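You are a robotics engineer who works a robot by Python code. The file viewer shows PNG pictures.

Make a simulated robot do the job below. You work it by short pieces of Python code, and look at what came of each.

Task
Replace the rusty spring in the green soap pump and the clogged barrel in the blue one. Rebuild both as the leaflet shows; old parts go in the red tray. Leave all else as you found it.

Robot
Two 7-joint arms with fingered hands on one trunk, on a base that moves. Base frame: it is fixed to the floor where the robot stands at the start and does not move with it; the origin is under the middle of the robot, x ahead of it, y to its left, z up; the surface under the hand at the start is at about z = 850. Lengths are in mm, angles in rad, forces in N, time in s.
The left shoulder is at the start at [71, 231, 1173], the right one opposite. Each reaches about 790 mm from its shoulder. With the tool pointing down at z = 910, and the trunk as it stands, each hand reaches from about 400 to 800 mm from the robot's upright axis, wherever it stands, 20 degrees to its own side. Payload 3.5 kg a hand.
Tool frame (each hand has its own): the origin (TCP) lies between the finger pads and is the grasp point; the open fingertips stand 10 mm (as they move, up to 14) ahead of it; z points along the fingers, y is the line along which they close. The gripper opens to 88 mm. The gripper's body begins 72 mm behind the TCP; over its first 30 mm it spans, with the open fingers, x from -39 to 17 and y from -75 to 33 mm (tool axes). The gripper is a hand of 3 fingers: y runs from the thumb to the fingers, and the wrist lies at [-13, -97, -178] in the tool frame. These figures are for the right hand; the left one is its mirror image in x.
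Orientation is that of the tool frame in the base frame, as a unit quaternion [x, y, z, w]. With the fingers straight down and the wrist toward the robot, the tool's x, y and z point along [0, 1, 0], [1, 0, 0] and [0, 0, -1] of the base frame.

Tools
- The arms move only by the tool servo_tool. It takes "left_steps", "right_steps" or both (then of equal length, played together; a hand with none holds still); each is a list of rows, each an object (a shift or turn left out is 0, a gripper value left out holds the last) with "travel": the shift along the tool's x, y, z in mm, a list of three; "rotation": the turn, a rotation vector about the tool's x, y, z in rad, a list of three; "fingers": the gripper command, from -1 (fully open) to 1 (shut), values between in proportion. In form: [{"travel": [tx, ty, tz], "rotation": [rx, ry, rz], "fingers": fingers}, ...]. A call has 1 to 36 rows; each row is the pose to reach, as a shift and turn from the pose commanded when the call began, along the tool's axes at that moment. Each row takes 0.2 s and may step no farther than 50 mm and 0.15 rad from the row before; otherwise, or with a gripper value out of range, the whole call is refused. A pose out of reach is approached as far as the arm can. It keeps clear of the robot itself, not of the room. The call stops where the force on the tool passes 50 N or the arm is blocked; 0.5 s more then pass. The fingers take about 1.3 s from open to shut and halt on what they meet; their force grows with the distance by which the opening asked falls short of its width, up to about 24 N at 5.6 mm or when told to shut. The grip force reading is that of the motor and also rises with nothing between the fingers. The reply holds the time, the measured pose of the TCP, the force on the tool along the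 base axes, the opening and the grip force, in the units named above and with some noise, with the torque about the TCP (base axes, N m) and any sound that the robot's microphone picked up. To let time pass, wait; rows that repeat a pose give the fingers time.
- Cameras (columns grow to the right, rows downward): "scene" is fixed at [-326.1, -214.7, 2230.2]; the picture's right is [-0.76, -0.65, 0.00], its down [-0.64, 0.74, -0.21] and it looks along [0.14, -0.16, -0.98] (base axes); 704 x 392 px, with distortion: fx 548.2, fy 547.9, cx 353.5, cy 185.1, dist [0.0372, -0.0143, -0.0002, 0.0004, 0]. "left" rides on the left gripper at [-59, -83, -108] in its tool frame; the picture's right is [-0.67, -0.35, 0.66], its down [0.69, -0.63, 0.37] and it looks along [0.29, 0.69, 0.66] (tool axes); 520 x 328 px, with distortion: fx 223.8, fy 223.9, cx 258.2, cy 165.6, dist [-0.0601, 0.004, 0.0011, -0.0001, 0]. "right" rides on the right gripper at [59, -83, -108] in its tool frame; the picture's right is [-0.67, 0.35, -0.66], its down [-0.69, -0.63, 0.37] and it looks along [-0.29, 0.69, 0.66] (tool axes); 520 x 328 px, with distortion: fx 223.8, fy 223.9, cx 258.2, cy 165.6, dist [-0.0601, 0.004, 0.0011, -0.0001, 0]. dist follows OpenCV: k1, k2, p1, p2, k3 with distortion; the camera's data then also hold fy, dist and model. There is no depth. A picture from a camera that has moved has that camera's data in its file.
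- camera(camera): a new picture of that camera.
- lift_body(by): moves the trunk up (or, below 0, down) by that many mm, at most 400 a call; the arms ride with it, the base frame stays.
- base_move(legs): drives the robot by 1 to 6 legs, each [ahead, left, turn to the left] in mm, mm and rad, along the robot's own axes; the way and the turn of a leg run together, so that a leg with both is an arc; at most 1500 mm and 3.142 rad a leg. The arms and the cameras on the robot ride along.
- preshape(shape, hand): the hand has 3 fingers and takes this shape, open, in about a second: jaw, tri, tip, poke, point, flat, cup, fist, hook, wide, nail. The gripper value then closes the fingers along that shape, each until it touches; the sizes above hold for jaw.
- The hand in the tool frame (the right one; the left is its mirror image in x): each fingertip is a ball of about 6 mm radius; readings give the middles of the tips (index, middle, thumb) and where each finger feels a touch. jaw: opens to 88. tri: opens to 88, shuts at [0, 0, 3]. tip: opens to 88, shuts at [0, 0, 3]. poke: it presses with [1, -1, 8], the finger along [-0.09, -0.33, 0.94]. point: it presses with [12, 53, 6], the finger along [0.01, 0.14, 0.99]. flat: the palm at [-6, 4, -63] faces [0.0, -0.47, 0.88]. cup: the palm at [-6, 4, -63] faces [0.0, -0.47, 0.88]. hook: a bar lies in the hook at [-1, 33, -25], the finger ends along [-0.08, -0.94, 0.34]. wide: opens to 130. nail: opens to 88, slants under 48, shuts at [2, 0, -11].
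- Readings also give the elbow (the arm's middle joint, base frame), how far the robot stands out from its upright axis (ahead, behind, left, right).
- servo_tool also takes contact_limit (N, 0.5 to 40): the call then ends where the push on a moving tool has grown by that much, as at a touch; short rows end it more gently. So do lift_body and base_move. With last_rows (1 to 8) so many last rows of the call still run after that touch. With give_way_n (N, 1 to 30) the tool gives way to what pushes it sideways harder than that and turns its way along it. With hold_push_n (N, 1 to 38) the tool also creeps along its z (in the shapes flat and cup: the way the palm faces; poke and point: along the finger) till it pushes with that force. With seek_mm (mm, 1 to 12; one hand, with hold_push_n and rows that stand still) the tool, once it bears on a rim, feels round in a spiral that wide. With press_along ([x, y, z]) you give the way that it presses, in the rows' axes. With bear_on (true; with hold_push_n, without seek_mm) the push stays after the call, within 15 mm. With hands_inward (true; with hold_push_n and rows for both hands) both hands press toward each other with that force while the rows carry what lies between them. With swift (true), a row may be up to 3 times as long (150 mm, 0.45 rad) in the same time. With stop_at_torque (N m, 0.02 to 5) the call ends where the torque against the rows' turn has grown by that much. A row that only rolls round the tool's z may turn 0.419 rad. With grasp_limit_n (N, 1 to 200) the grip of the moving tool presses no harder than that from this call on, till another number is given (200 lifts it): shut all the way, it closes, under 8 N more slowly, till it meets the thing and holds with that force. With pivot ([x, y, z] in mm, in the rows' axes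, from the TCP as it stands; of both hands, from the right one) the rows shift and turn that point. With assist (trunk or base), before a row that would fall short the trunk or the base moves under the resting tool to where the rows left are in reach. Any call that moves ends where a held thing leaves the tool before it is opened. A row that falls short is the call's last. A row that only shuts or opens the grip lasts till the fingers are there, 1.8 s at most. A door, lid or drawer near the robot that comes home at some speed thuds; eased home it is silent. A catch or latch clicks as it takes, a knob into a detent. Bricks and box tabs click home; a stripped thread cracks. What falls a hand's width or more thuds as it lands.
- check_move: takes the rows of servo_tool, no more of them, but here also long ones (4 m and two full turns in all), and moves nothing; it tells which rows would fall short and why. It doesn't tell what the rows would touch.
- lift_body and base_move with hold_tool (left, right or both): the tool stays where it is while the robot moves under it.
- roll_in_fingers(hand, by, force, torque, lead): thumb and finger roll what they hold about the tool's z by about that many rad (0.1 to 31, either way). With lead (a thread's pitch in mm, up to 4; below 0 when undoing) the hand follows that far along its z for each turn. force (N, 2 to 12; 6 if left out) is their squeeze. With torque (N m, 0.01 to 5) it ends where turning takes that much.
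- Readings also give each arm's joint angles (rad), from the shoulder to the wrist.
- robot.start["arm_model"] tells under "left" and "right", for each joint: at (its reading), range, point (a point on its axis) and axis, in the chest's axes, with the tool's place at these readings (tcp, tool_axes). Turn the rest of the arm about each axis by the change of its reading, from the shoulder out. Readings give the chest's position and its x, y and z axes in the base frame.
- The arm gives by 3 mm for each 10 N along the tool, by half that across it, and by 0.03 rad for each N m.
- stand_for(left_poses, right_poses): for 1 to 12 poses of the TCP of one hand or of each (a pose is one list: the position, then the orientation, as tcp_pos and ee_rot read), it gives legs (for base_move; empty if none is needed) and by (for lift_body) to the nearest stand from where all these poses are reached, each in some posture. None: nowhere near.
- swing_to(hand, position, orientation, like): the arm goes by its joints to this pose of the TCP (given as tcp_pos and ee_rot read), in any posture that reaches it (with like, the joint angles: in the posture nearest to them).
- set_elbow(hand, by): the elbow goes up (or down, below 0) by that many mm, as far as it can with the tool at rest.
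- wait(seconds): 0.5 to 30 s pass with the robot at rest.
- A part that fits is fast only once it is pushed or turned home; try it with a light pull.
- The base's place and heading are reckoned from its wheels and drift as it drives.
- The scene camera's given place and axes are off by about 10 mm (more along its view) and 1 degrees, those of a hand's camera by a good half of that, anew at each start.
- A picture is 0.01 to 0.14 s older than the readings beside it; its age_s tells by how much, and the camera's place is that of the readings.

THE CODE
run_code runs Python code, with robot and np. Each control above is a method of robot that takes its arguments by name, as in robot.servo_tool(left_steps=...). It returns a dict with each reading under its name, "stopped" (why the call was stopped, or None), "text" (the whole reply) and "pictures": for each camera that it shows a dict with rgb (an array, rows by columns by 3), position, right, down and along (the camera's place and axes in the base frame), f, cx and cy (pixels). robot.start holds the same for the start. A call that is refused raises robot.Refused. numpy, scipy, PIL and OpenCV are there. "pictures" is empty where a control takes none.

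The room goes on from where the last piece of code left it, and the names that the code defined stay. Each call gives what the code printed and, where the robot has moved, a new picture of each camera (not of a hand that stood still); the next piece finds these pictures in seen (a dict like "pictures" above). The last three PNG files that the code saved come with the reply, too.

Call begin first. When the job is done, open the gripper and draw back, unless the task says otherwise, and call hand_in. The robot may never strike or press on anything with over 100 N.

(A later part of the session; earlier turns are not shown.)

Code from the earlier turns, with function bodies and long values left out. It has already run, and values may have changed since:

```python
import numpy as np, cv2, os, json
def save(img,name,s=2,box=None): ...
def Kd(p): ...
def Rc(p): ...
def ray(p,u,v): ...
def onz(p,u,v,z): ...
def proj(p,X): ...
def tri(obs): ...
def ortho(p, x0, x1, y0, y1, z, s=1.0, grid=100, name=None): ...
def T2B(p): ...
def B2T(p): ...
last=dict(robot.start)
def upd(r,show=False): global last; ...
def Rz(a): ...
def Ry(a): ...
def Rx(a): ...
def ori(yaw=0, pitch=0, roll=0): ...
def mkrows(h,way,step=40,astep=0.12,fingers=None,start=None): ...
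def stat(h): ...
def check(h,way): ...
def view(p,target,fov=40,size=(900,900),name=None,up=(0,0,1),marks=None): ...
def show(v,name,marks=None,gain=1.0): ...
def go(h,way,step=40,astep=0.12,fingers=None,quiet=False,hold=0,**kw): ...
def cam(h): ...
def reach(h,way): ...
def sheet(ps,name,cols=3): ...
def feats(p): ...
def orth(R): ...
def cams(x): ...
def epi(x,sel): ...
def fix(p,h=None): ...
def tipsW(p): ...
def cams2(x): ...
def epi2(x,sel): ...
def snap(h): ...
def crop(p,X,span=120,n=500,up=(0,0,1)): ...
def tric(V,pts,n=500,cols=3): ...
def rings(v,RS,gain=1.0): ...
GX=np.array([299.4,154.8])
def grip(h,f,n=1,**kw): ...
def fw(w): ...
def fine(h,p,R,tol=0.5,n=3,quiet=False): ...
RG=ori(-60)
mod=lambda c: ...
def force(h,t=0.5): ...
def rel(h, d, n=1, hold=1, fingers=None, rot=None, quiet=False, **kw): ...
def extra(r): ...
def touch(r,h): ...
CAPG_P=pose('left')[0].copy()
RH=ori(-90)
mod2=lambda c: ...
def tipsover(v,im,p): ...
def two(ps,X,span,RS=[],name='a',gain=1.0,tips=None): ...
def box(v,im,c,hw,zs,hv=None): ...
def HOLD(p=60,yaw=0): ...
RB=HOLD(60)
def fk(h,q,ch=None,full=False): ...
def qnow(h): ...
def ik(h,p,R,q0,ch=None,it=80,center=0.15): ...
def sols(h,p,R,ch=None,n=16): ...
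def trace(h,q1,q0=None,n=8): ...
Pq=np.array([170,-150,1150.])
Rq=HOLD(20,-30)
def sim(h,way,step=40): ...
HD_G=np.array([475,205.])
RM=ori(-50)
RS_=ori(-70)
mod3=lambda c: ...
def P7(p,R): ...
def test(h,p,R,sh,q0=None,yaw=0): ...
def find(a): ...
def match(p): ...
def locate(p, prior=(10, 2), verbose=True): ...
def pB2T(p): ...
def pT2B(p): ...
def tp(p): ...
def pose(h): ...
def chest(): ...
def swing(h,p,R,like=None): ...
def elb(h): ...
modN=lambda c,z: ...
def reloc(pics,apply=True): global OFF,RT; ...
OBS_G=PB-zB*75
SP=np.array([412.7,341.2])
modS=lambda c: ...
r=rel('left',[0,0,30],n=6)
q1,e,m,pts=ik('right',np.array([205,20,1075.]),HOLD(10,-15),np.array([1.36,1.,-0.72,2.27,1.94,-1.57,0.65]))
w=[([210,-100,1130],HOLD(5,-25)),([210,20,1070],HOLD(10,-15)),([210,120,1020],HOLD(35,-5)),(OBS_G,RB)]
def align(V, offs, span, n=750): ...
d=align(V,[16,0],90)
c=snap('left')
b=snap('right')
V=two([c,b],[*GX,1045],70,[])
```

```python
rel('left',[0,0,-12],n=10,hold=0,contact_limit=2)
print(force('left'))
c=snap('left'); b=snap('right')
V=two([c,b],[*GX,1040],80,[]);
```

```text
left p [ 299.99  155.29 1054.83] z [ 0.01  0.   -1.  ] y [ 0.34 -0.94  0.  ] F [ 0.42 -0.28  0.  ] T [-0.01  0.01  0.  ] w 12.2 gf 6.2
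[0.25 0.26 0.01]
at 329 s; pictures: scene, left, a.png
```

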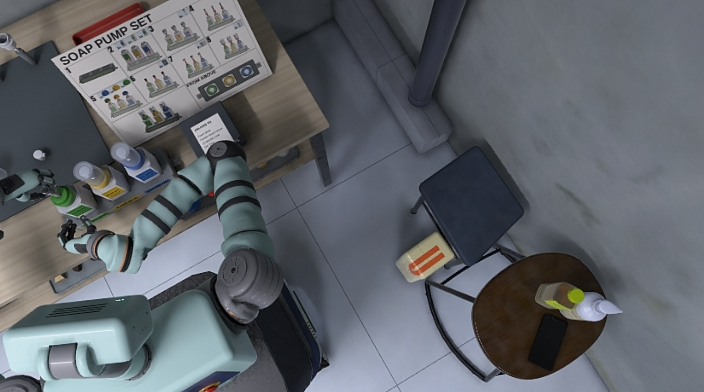

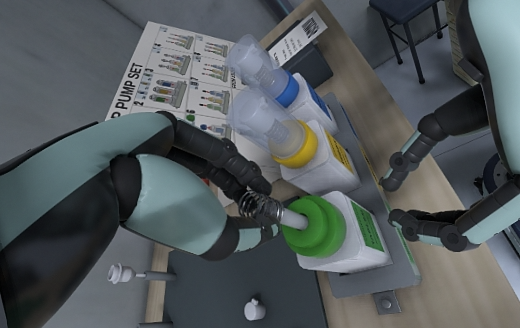

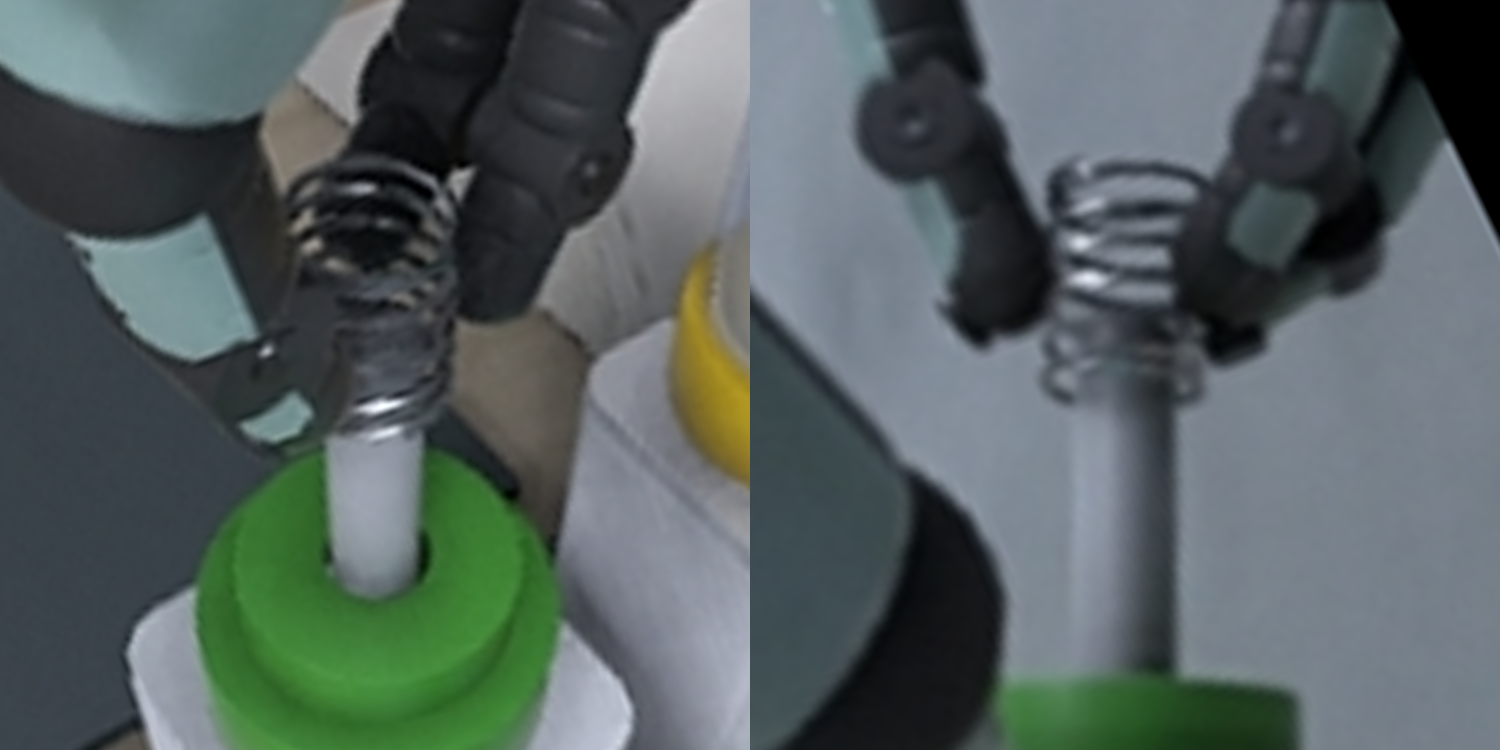

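```python
rel('left',[0,0,-37],n=25,hold=0,contact_limit=2); print(force('left'))
grip('left',fw(34))
rel('left',[0,0,50],n=6,quiet=True)
b=snap('right'); c=snap('left'); two([c,b],[*GX,1025],90,[],'b');
w=[([*GX,1100],RS_),([420,220,1100],RM),([*HD_G,1050],RM),([*HD_G,915],RM)]
if reach('left',w): go('left',w,step=35,fingers=fw(42),quiet=True)
a=snap('left')
def top(p,c,z,half=30,s=12,name='a',gain=1.6):
    q=dict(p); q['rgb']=np.clip(p['rgb']*gain,0,255).astype(np.uint8)
    return ortho(q,c[0]-half,c[0]+half,c[1]-half,c[1]+half,z,s,10,name)
top(a,[475,205],879);
```

```text
STOPPED: stopped in row 24 (left hand): the force on the tool changed by as much as was asked; the commanded pose now lies on the row's line, as far along as the tool got
left p [ 300.77  155.78 1023.13] z [ 0.01  0.   -1.  ] y [ 0.34 -0.94  0.  ] F [ 0.2  -0.57  1.4 ] T [-0.03  0.01  0.  ] w 12.4 gf 5.6
[-0.16  0.02  0.3 ]
left grip 0.23 w 33.2 gf 0.0 tips [[-7.3, 23.0, 4.1], [6.0, 22.8, 3.4], [0.0, -23.4, 2.4]] F [-0.18 -0.7   0.3 ]
at 342 s; pictures: scene, left, b.png, a.png
```

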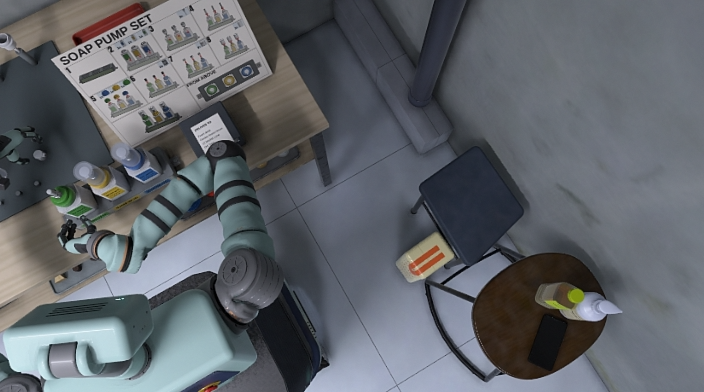

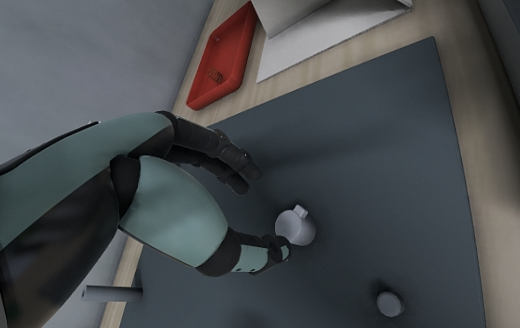

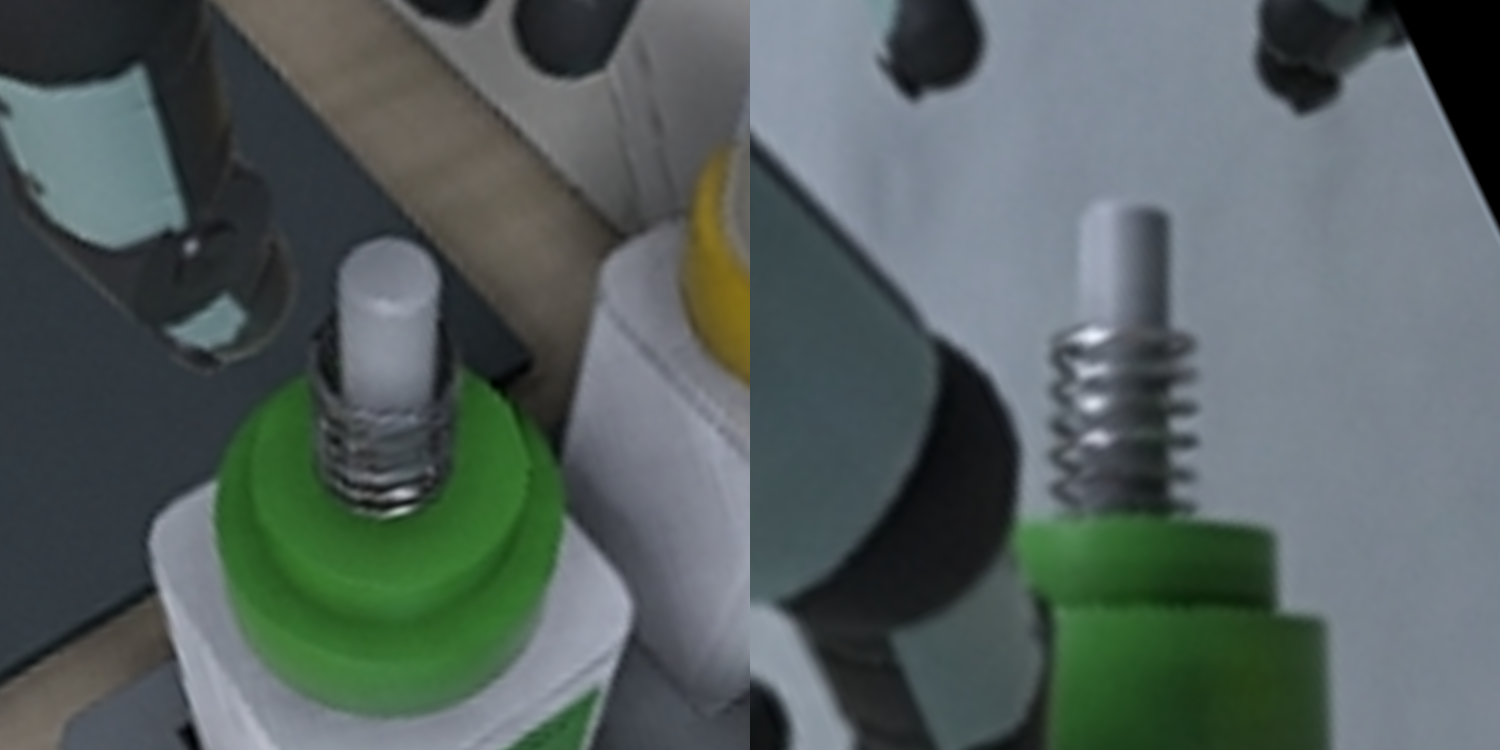

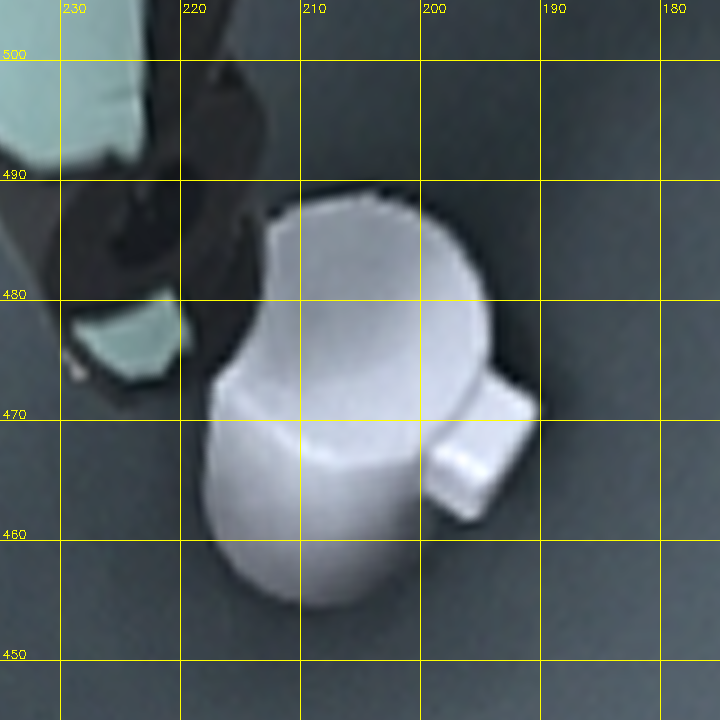

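```python
HP=np.array([477.3,205.3]); RP=ori(-37)
go('left',([*HP,895],RP),step=15,quiet=True); fine('left',np.array([*HP,885]),RP,tol=1,n=2)
rel('left',[0,0,-13.5],n=5,contact_limit=3)
r=grip('left',1,2,grasp_limit_n=10); touch(r,'left'); print(force('left'))
r=rel('left',[0,0,30],n=5); touch(r,'left')
w=[([*HP,1050],RP),([420,220,1105],RM),([*GX,1105],RH),([*GX,1085],RH)]
if reach('left',w+[([*GX,1040],RH)]):
    go('left',w,step=30,quiet=True); fine('left',np.array([*GX,1070])+[1,0.5,0],RH,tol=1,n=2)
c=snap('left'); b=snap('right')
V=two([c,b],[*GX,1050],80,[]);
top(c,c['tool'][0],c['tool'][0][2]+7.5,25,12,'b',1.1);
```

```text
left p [479.12 204.86 885.13] z [-0.  0. -1.] y [ 0.8  -0.6  -0.01] F [-0.14 -0.79 -0.2 ] T [ 0.02 -0.02 -0.01] w 40.9 gf 0.1
left p [480.38 205.2  870.23] z [ 0.01 -0.   -1.  ] y [ 0.8 -0.6  0. ] F [ 0.71 -0.49 -0.3 ] T [-0.01  0.01  0.01] w 40.9 gf 0.1
left grip 1 w 16.4 gf 10.2 tips [[-7.5, 12.4, 2.7], [6.5, 11.9, 2.5], [0.2, -15.9, 2.5]] F [-0.77  0.68 -0.8 ]
  touch [[-6.5, 11.1, 2.4], [5.1, 8.0, 2.8], [-0.2, -11.5, 1.4]]
[ 0.08 -0.11 -0.15]
left p [479.99 205.7  902.53] z [ 0.01 -0.   -1.  ] y [ 0.8 -0.6  0. ] F [ 0.23 -0.34 -0.4 ] T [-0.01 -0.01  0.01] w 14.9 gf 10.2
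  touch [[-6.1, 9.4, 4.6], [5.4, 8.0, 3.4], [-1.1, -12.1, 2.1]]
left p [ 299.99  155.6  1070.93] z [ 0.    0.01 -1.  ] y [ 0.   -1.   -0.01] F [ 1.14  0.08 -0.4 ] T [-0.01 -0.03  0.03] w 15.0 gf 10.2
at 355 s; pictures: scene, left, a.png, b.png
```

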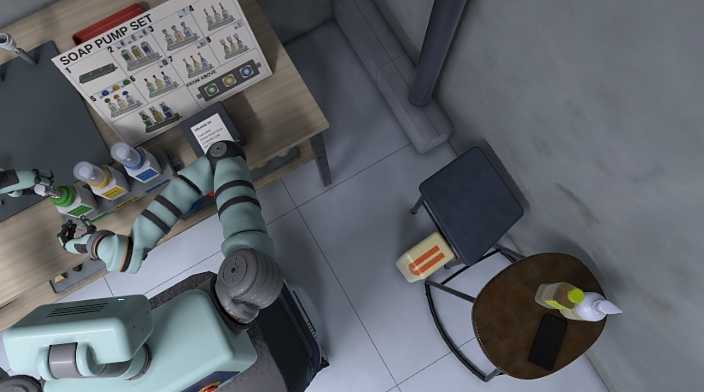

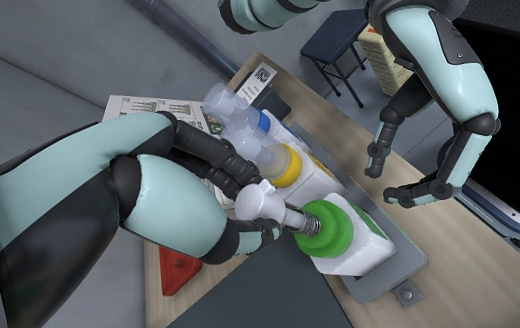

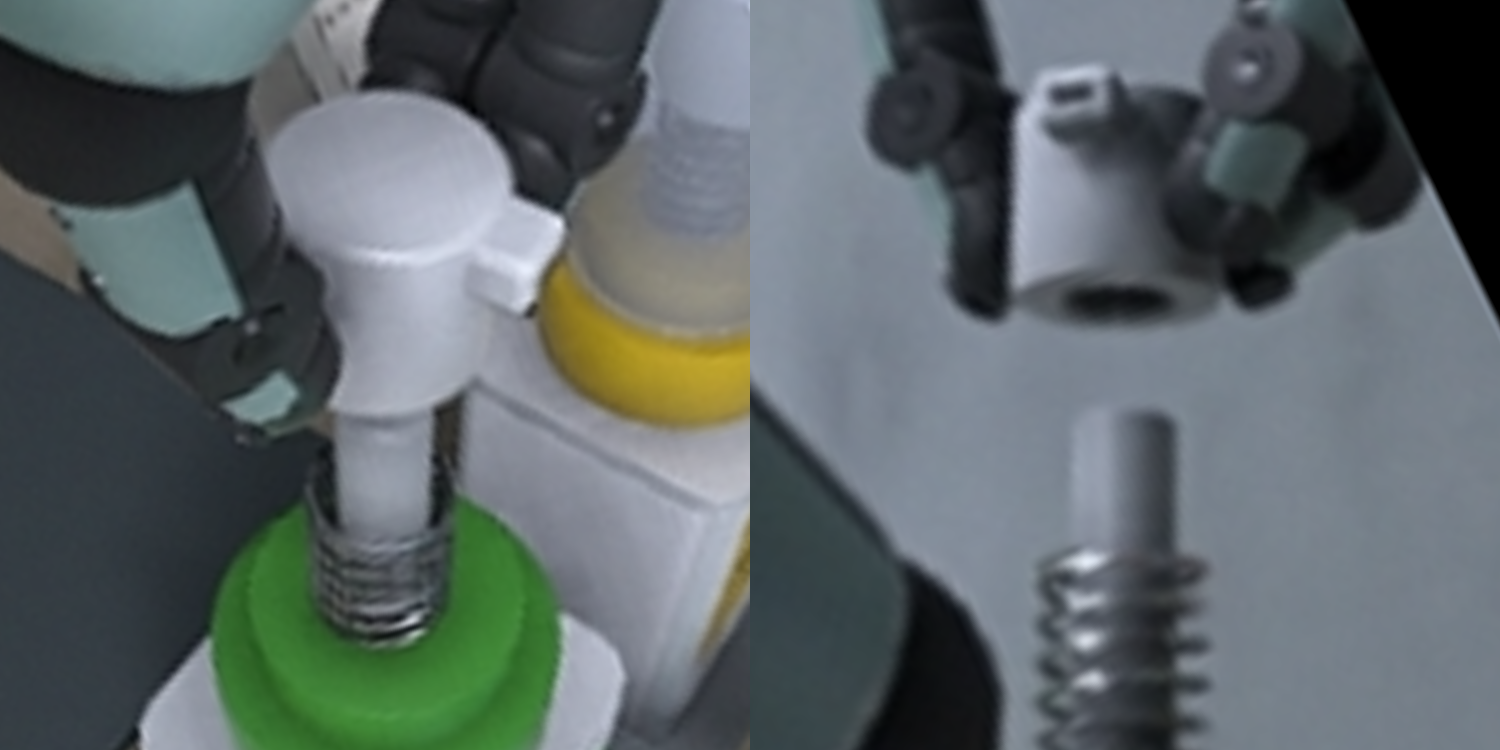

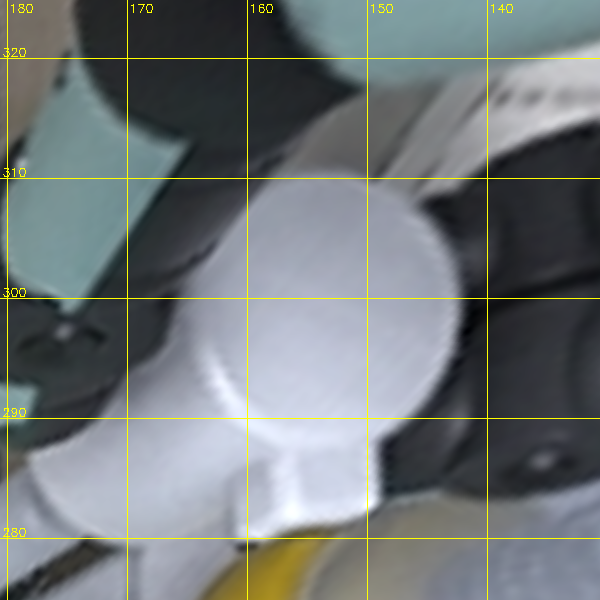

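```python
d=align(V,[-6,-7],80)
rel('left',[*d,-9],n=3,hold=2,contact_limit=2)
c=snap('left'); b=snap('right')
V=two([c,b],[*GX,1048],60,[]);
```

```text
shift [-0.15 -0.89]
left p [ 301.07  153.44 1060.03] z [ 0.    0.01 -1.  ] y [ 0.   -1.   -0.01] F [ 0.31 -1.16 -0.7 ] T [-0.    0.03 -0.01] w 15.0 gf 9.9
at 357 s; pictures: scene, left, a.png
```

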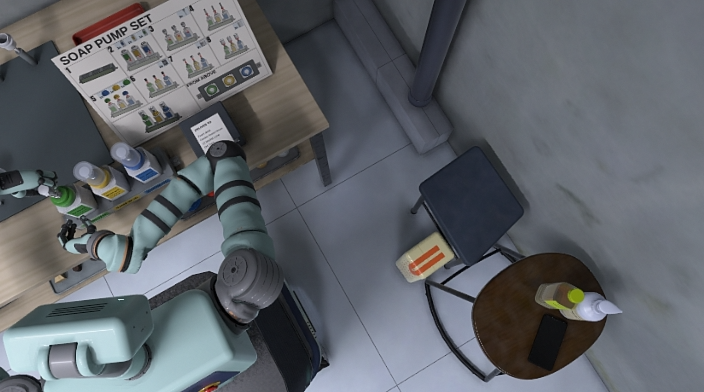

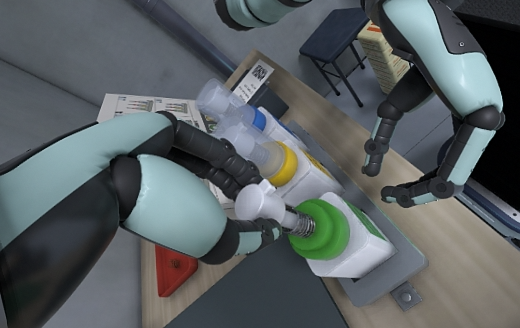

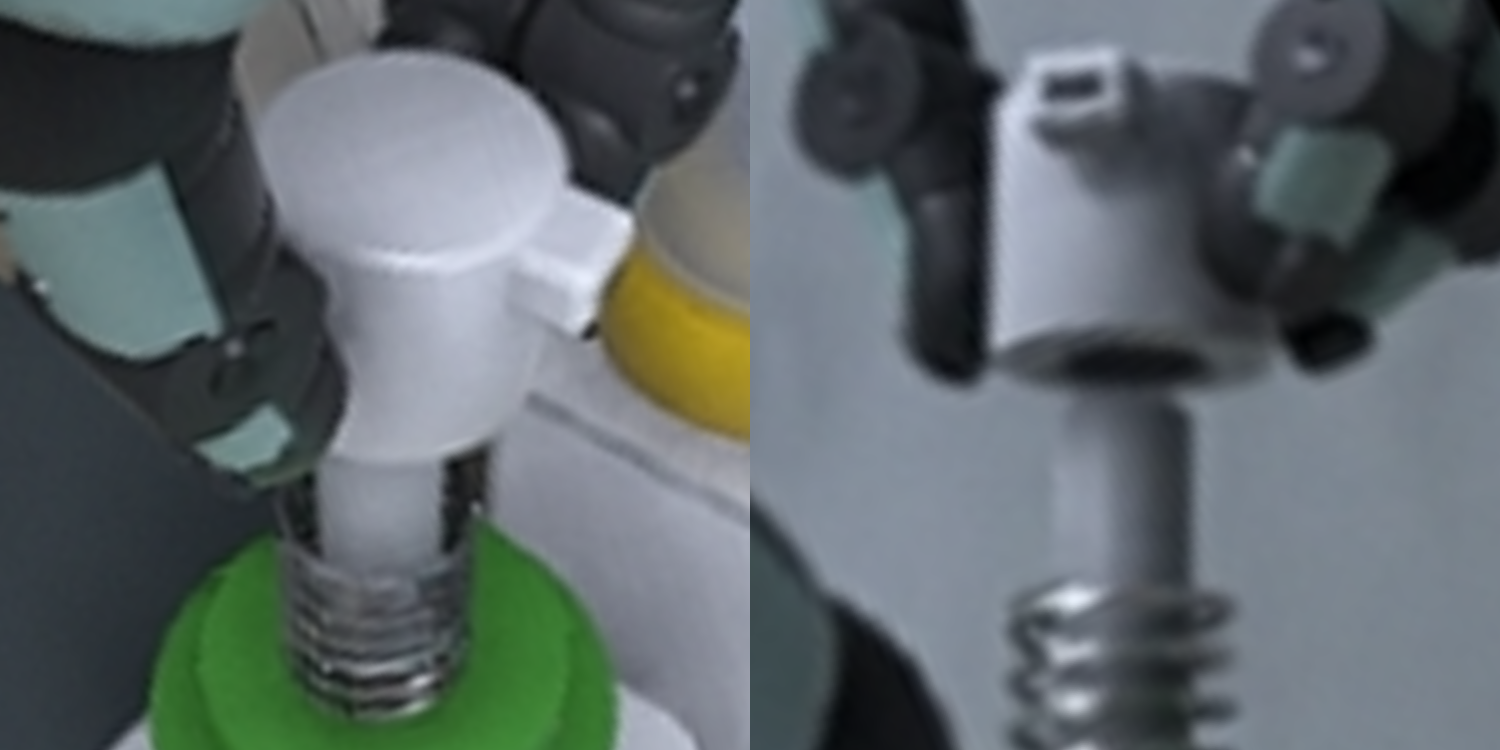

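```python
d=align(V,[7,7],60)
p,R=pose('left')
rows=[{'travel':[float(x) for x in R.T@np.array([*d,-z])]} for z in np.r_[0,0,np.arange(1,19)]]
r=upd(robot.servo_tool(left_steps=rows,contact_limit=3)); extra(r); stat('left'); print(force('left'))
c=snap('left'); b=snap('right')
V=two([c,b],[*GX,1043],70,[]);
```

```text
shift [0.18 0.69]
STOPPED: stopped in row 14 (left hand): the force on the tool changed by as much as was asked; the commanded pose now lies on the row's line, as far along as the tool got
left p [ 299.7   154.02 1052.43] z [ 0.    0.01 -1.  ] y [ 0.   -1.   -0.01] F [-0.57  0.12 -0.4 ] T [-0.01  0.02 -0.01] w 14.5 gf 10.1
[0.29 0.19 0.63]
at 362 s; pictures: scene, left, a.png
```

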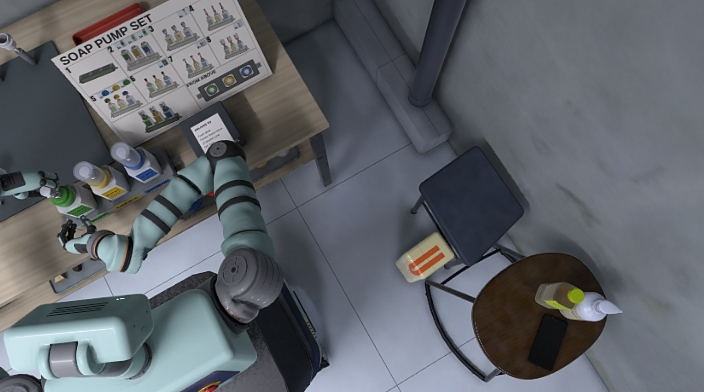

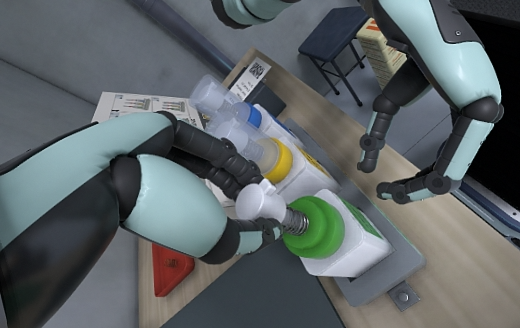

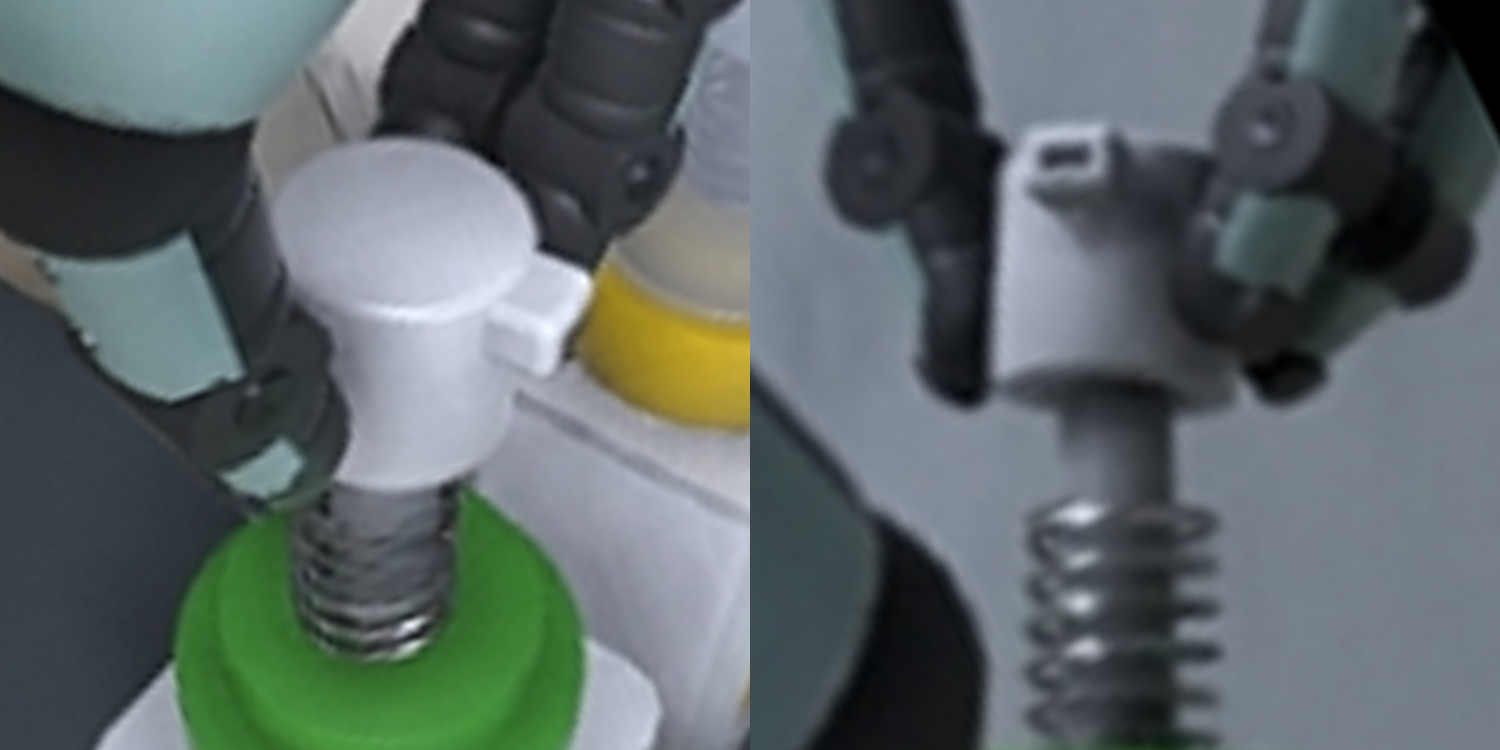

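```python
for i in range(6):
    r=rel('left',[0,0,-1.8],n=1,quiet=True); f=force('left'); print(pose('left')[0],f,last['left_grip_width'],r.get('left_touch'))
    if f[2]>7: break
c=snap('left'); b=snap('right')
V=two([c,b],[*GX,1043],70,[(GX,1052.7,11.3),(GX,1032,11.3)]);
```

```text
[ 299.03  154.1  1051.13] [0.17 0.39 3.06] 14.5 [[-7.3, 9.0, 2.5], [5.1, 7.4, 3.4], [-0.5, -11.9, 2.4]]
[ 300.22  154.63 1049.23] [0.1  0.01 2.59] 14.5 [[-6.8, 9.2, 2.4], [6.1, 7.9, 2.4], [-0.6, -12.7, 2.5]]
[ 299.85  154.18 1047.73] [ 0.48 -0.29  4.14] 14.5 [[-7.0, 9.1, 3.8], [6.5, 8.0, 2.4], [-0.9, -11.9, 2.5]]
[ 300.24  153.99 1047.23] [0.01 0.28 5.89] 14.6 [[-6.7, 9.6, 3.0], [6.5, 8.0, 2.9], [-1.1, -12.5, 2.4]]
[ 300.16  153.01 1045.93] [ 0.01 -0.07  8.36] 14.6 [[-7.1, 9.2, 3.2], [5.7, 8.5, 2.8], [-1.1, -11.5, 1.4]]
at 368 s; pictures: scene, left, a.png
```

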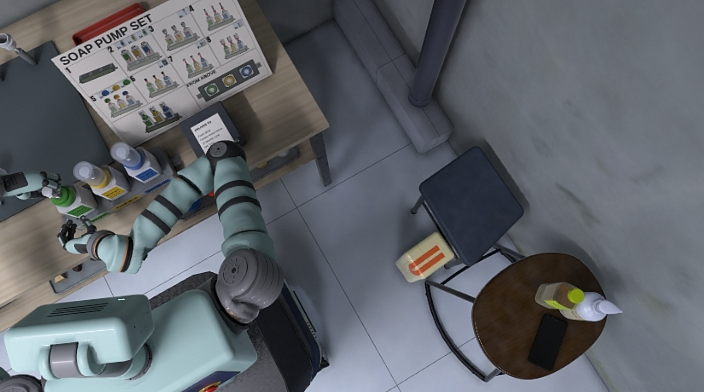

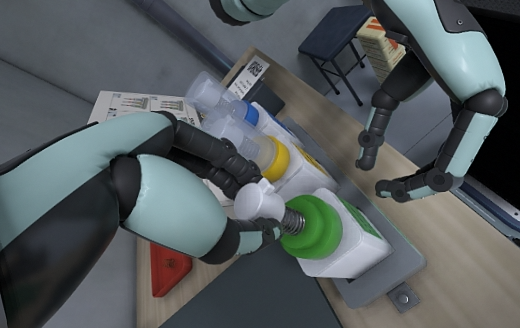

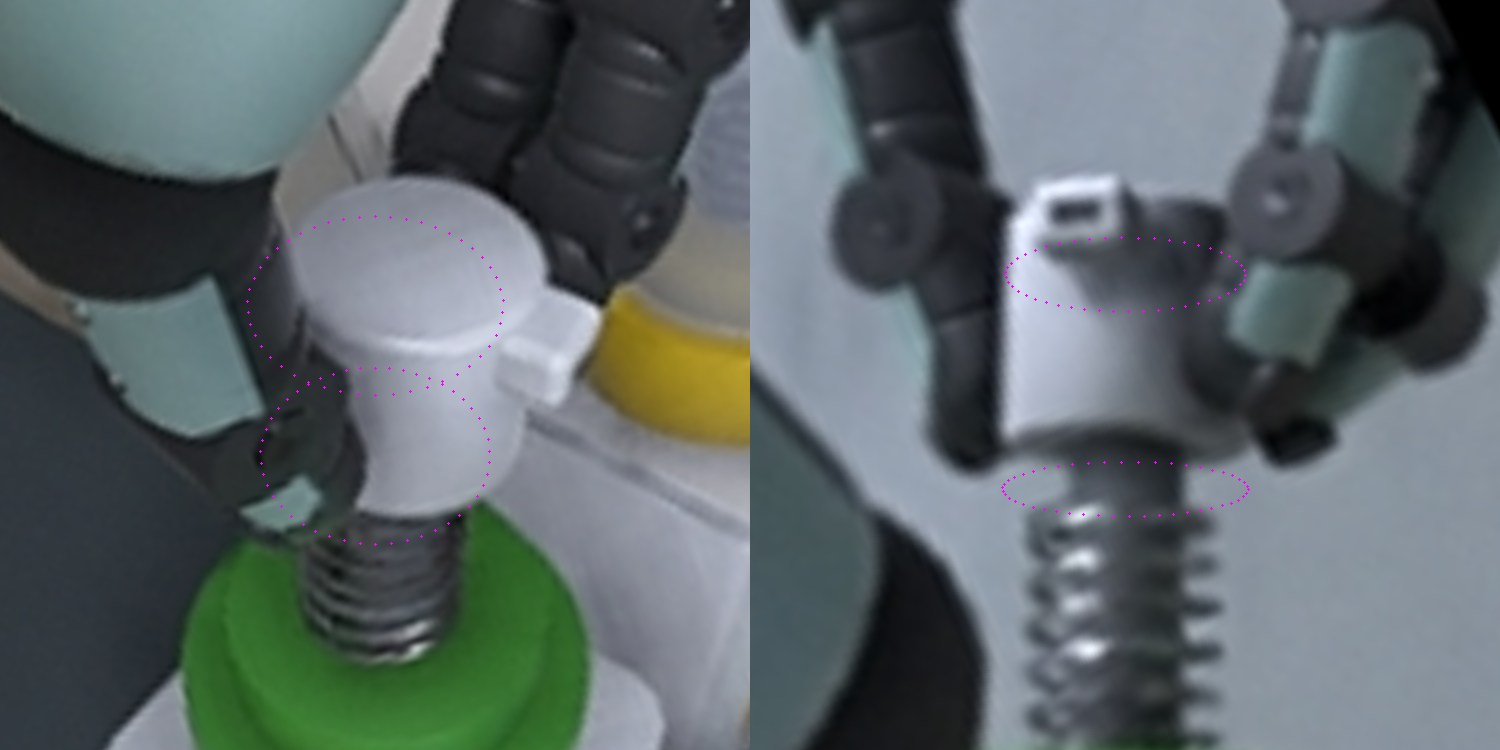

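```python
for i in range(5):
    r=rel('left',[0,0,-1.5],n=1,quiet=True); f=force('left'); print(pose('left')[0],f,last['left_grip_width'],r.get('left_touch'))
    if f[2]>15 or 'click' in r['text']: break
c=snap('left'); b=snap('right')
V=two([c,b],[*GX,1043],70,[(GX,1052.7,11.3),(GX,1032,11.3)]);
```

```text
[ 298.66  153.65 1045.03] [0.19 0.59 9.19] 16.1 [[-7.3, 9.2, 3.0], [6.1, 6.9, 2.8], [-1.1, -11.5, 2.0]]
[ 300.31  153.49 1043.03] [ 0.23 -0.03  7.93] 16.1 [[-7.3, 9.0, 3.2], [5.5, 7.0, 3.0], [-0.9, -12.8, 2.6]]
  > heard: snap
[ 300.48  152.7  1042.33] [0.24 0.33 8.16] 16.1 [[-7.6, 8.8, 2.7], [5.8, 6.8, 3.2], [-1.3, -13.0, 2.5]]
[ 299.71  153.38 1040.73] [0.23 0.29 8.87] 16.1 [[-7.7, 8.5, 2.7], [6.0, 7.4, 3.3], [-1.6, -13.2, 1.9]]
[ 300.43  152.26 1040.73] [ 0.27  0.23 11.35] 15.8 [[-7.2, 8.4, 2.6], [5.9, 6.8, 2.6], [-0.7, -12.9, 1.9]]
at 374 s; pictures: scene, left, a.png
```

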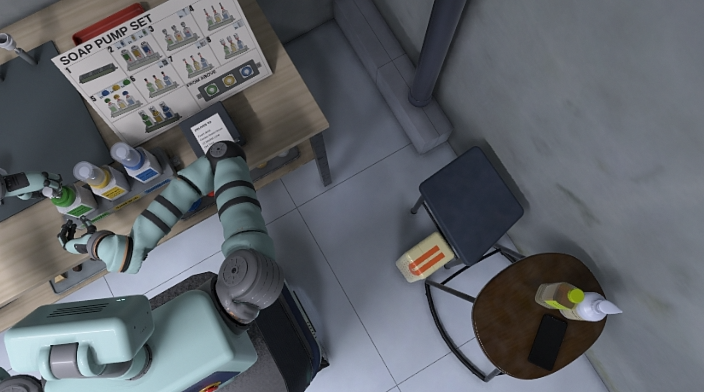

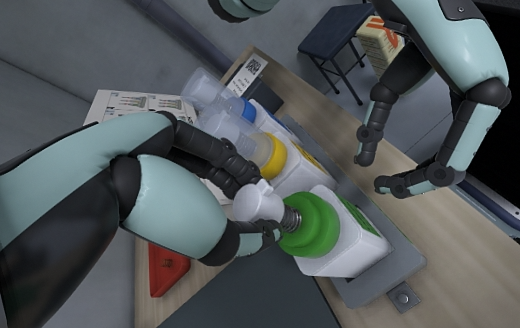

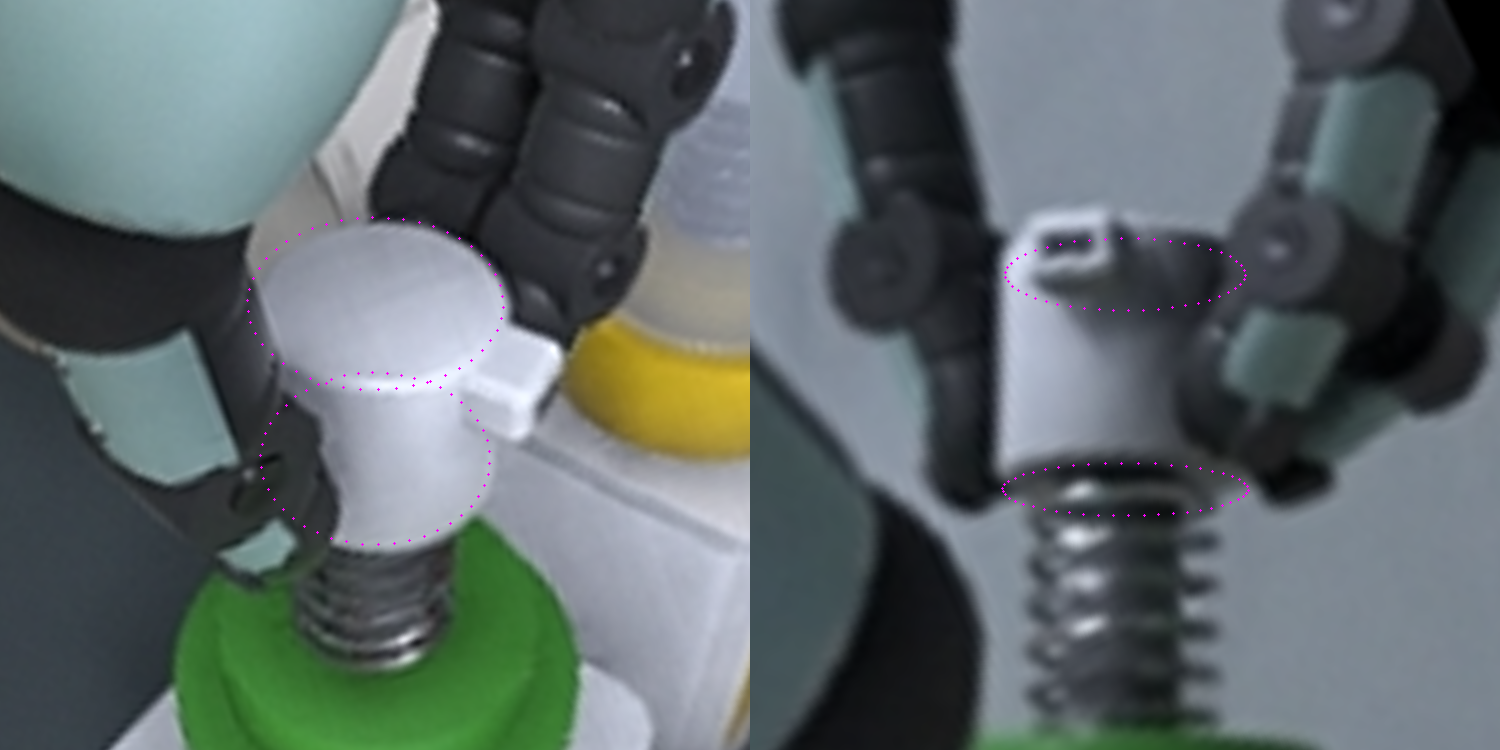

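```python
rel('left',[0,0,8],n=3,quiet=True); print(pose('left')[0],force('left'))
z=pose('left')[0][2]
rel('left',[0,0,1062-z],n=6,quiet=True); print(pose('left')[0],force('left',1))
b=snap('right')
z=pose('left')[0][2]
rel('left',[0,0,1042-z],n=10,hold=1,contact_limit=4); print(force('left'))
grip('left',fw(30));grip('left',fw(45))
rel('left',[0,0,45],n=5,quiet=True)
c=snap('left'); b2=snap('right')
two([b,b2,c],[*GX,1030],100,[(GX,1052.7,11.3),(GX,1032,11.3),(GX,980,23.5)]);
top(c,GX,1052.7,25,12,'b',1.1);
```

```text
[ 301.25  154.14 1043.73] [ 0.13  0.29 -0.05]
[ 300.86  154.32 1062.73] [ 0.17  0.03 -0.96]
left p [ 301.03  153.85 1041.93] z [ 0.  0. -1.] y [ 0. -1. -0.] F [0.53 0.29 2.8 ] T [ 0.01 -0.01  0.  ] w 15.1 gf 9.4
[0.03 0.03 1.75]
left grip 0.32 w 29.2 gf 0.0 tips [[-7.3, 22.2, 3.9], [7.0, 21.1, 2.3], [0.0, -22.6, 3.2]] F [-0.1   0.28 -0.6 ]
left grip -0.02 w 43.5 gf 0.0 tips [[-6.7, 28.2, 4.0], [6.1, 28.5, 3.0], [-0.4, -28.6, 2.8]] F [-1.13 -0.72 -0.7 ]
at 386 s; pictures: scene, left, a.png, b.png
```

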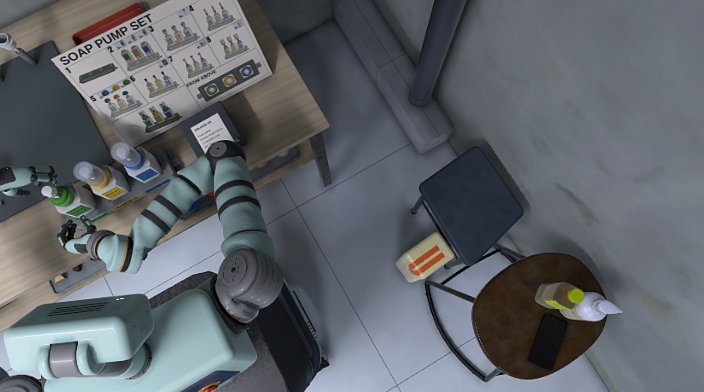

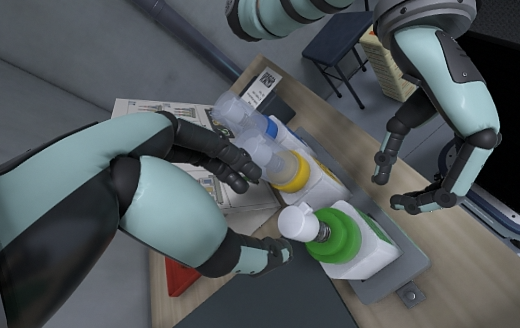

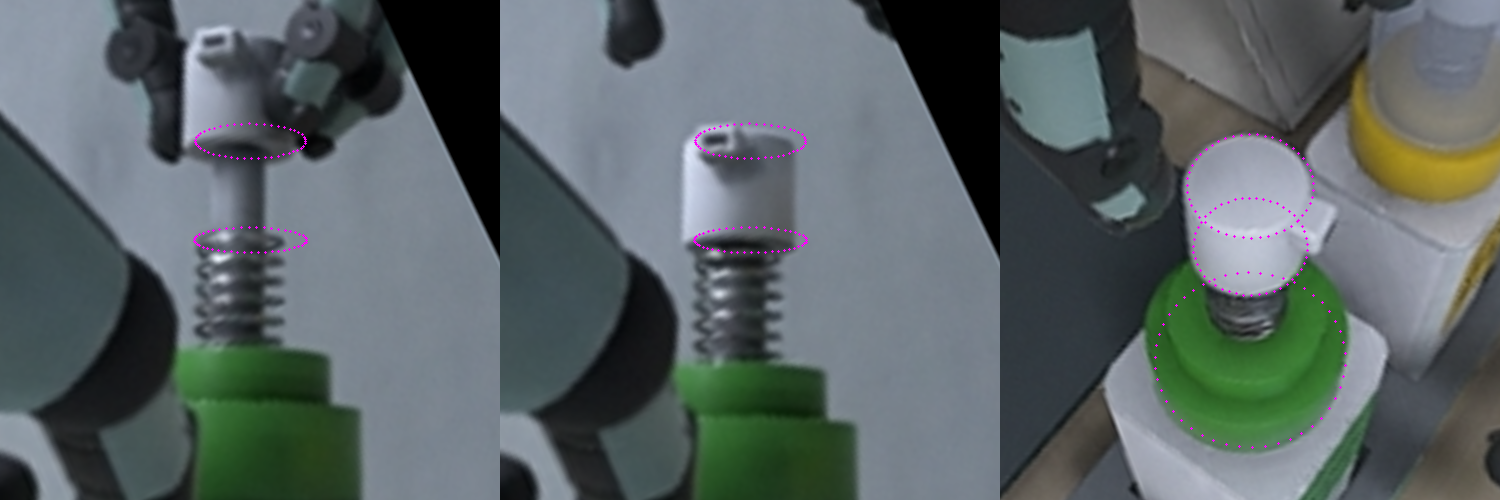

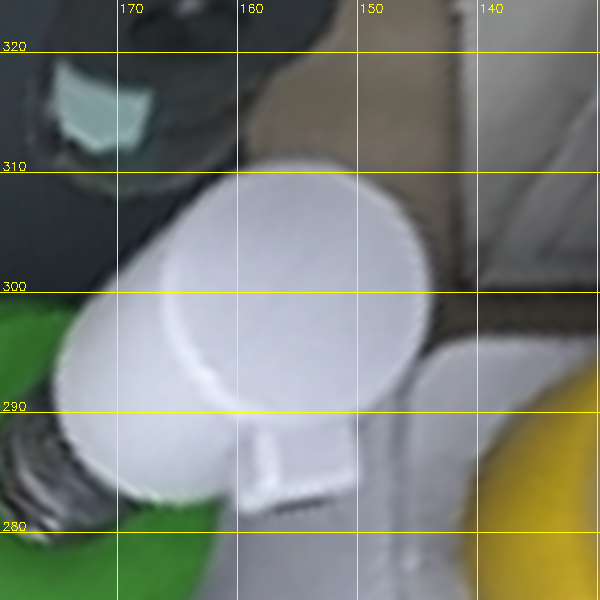

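```python
CP=CAPG_P[:2].copy()
w=[([*GX,1110],RH),([440,280,1110],RG),([*CP,1030],RG),([*CP,945],RG)]
if reach('left',w): go('left',w,step=35,fingers=fw(64),quiet=True)
a=snap('left'); two([a],[*CP,895],110,[(CP,858,20.7),(CP,919.5,20.7)],'b')
fine('left',np.array([*CP,935]),RG,tol=1,n=2)
rel('left',[0,0,-35],n=8,contact_limit=3)
r=grip('left',1,2,grasp_limit_n=14); touch(r,'left'); print(force('left'))
rel('left',[0,0,25],n=4,quiet=True)
w=[([*CP,1060],RG),([400,260,1120],RG),([*GX,1120],RG)]
go('left',w,step=30,quiet=True); fine('left',np.array([*GX,1102])+[0,0.5,0],RG,tol=1,n=2)
c=snap('left'); b=snap('right')
V=two([c,b],[*GX,1055],100,[]);
```

```text
left p [485.11 322.09 936.13] z [-0.01 -0.   -1.  ] y [ 0.5  -0.87 -0.  ] F [0.73 0.05 0.  ] T [ 0.03 -0.01 -0.05] w 64.7 gf 0.0
left p [482.36 320.27 899.43] z [-0.  0. -1.] y [ 0.5  -0.87 -0.  ] F [-0.18 -0.38 -0.1 ] T [-0.03  0.01  0.02] w 64.7 gf 0.2
left grip 1 w 34.4 gf 10.1 tips [[-7.8, 21.5, 3.2], [7.0, 22.0, 3.4], [-0.8, -26.7, 2.1]] F [ 0.79 -0.14  0.8 ]
  touch [[-6.9, 17.9, 3.0], [6.2, 18.2, 2.7], [-0.5, -20.8, 2.4]]
[-0.02  0.13 -0.01]
left p [ 299.14  155.3  1102.23] z [-0.01  0.01 -1.  ] y [ 0.5  -0.87 -0.01] F [-0.51  0.24  0.3 ] T [ 0.01 -0.01  0.03] w 32.7 gf 13.9
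at 402 s; pictures: scene, left, b.png, a.png
```

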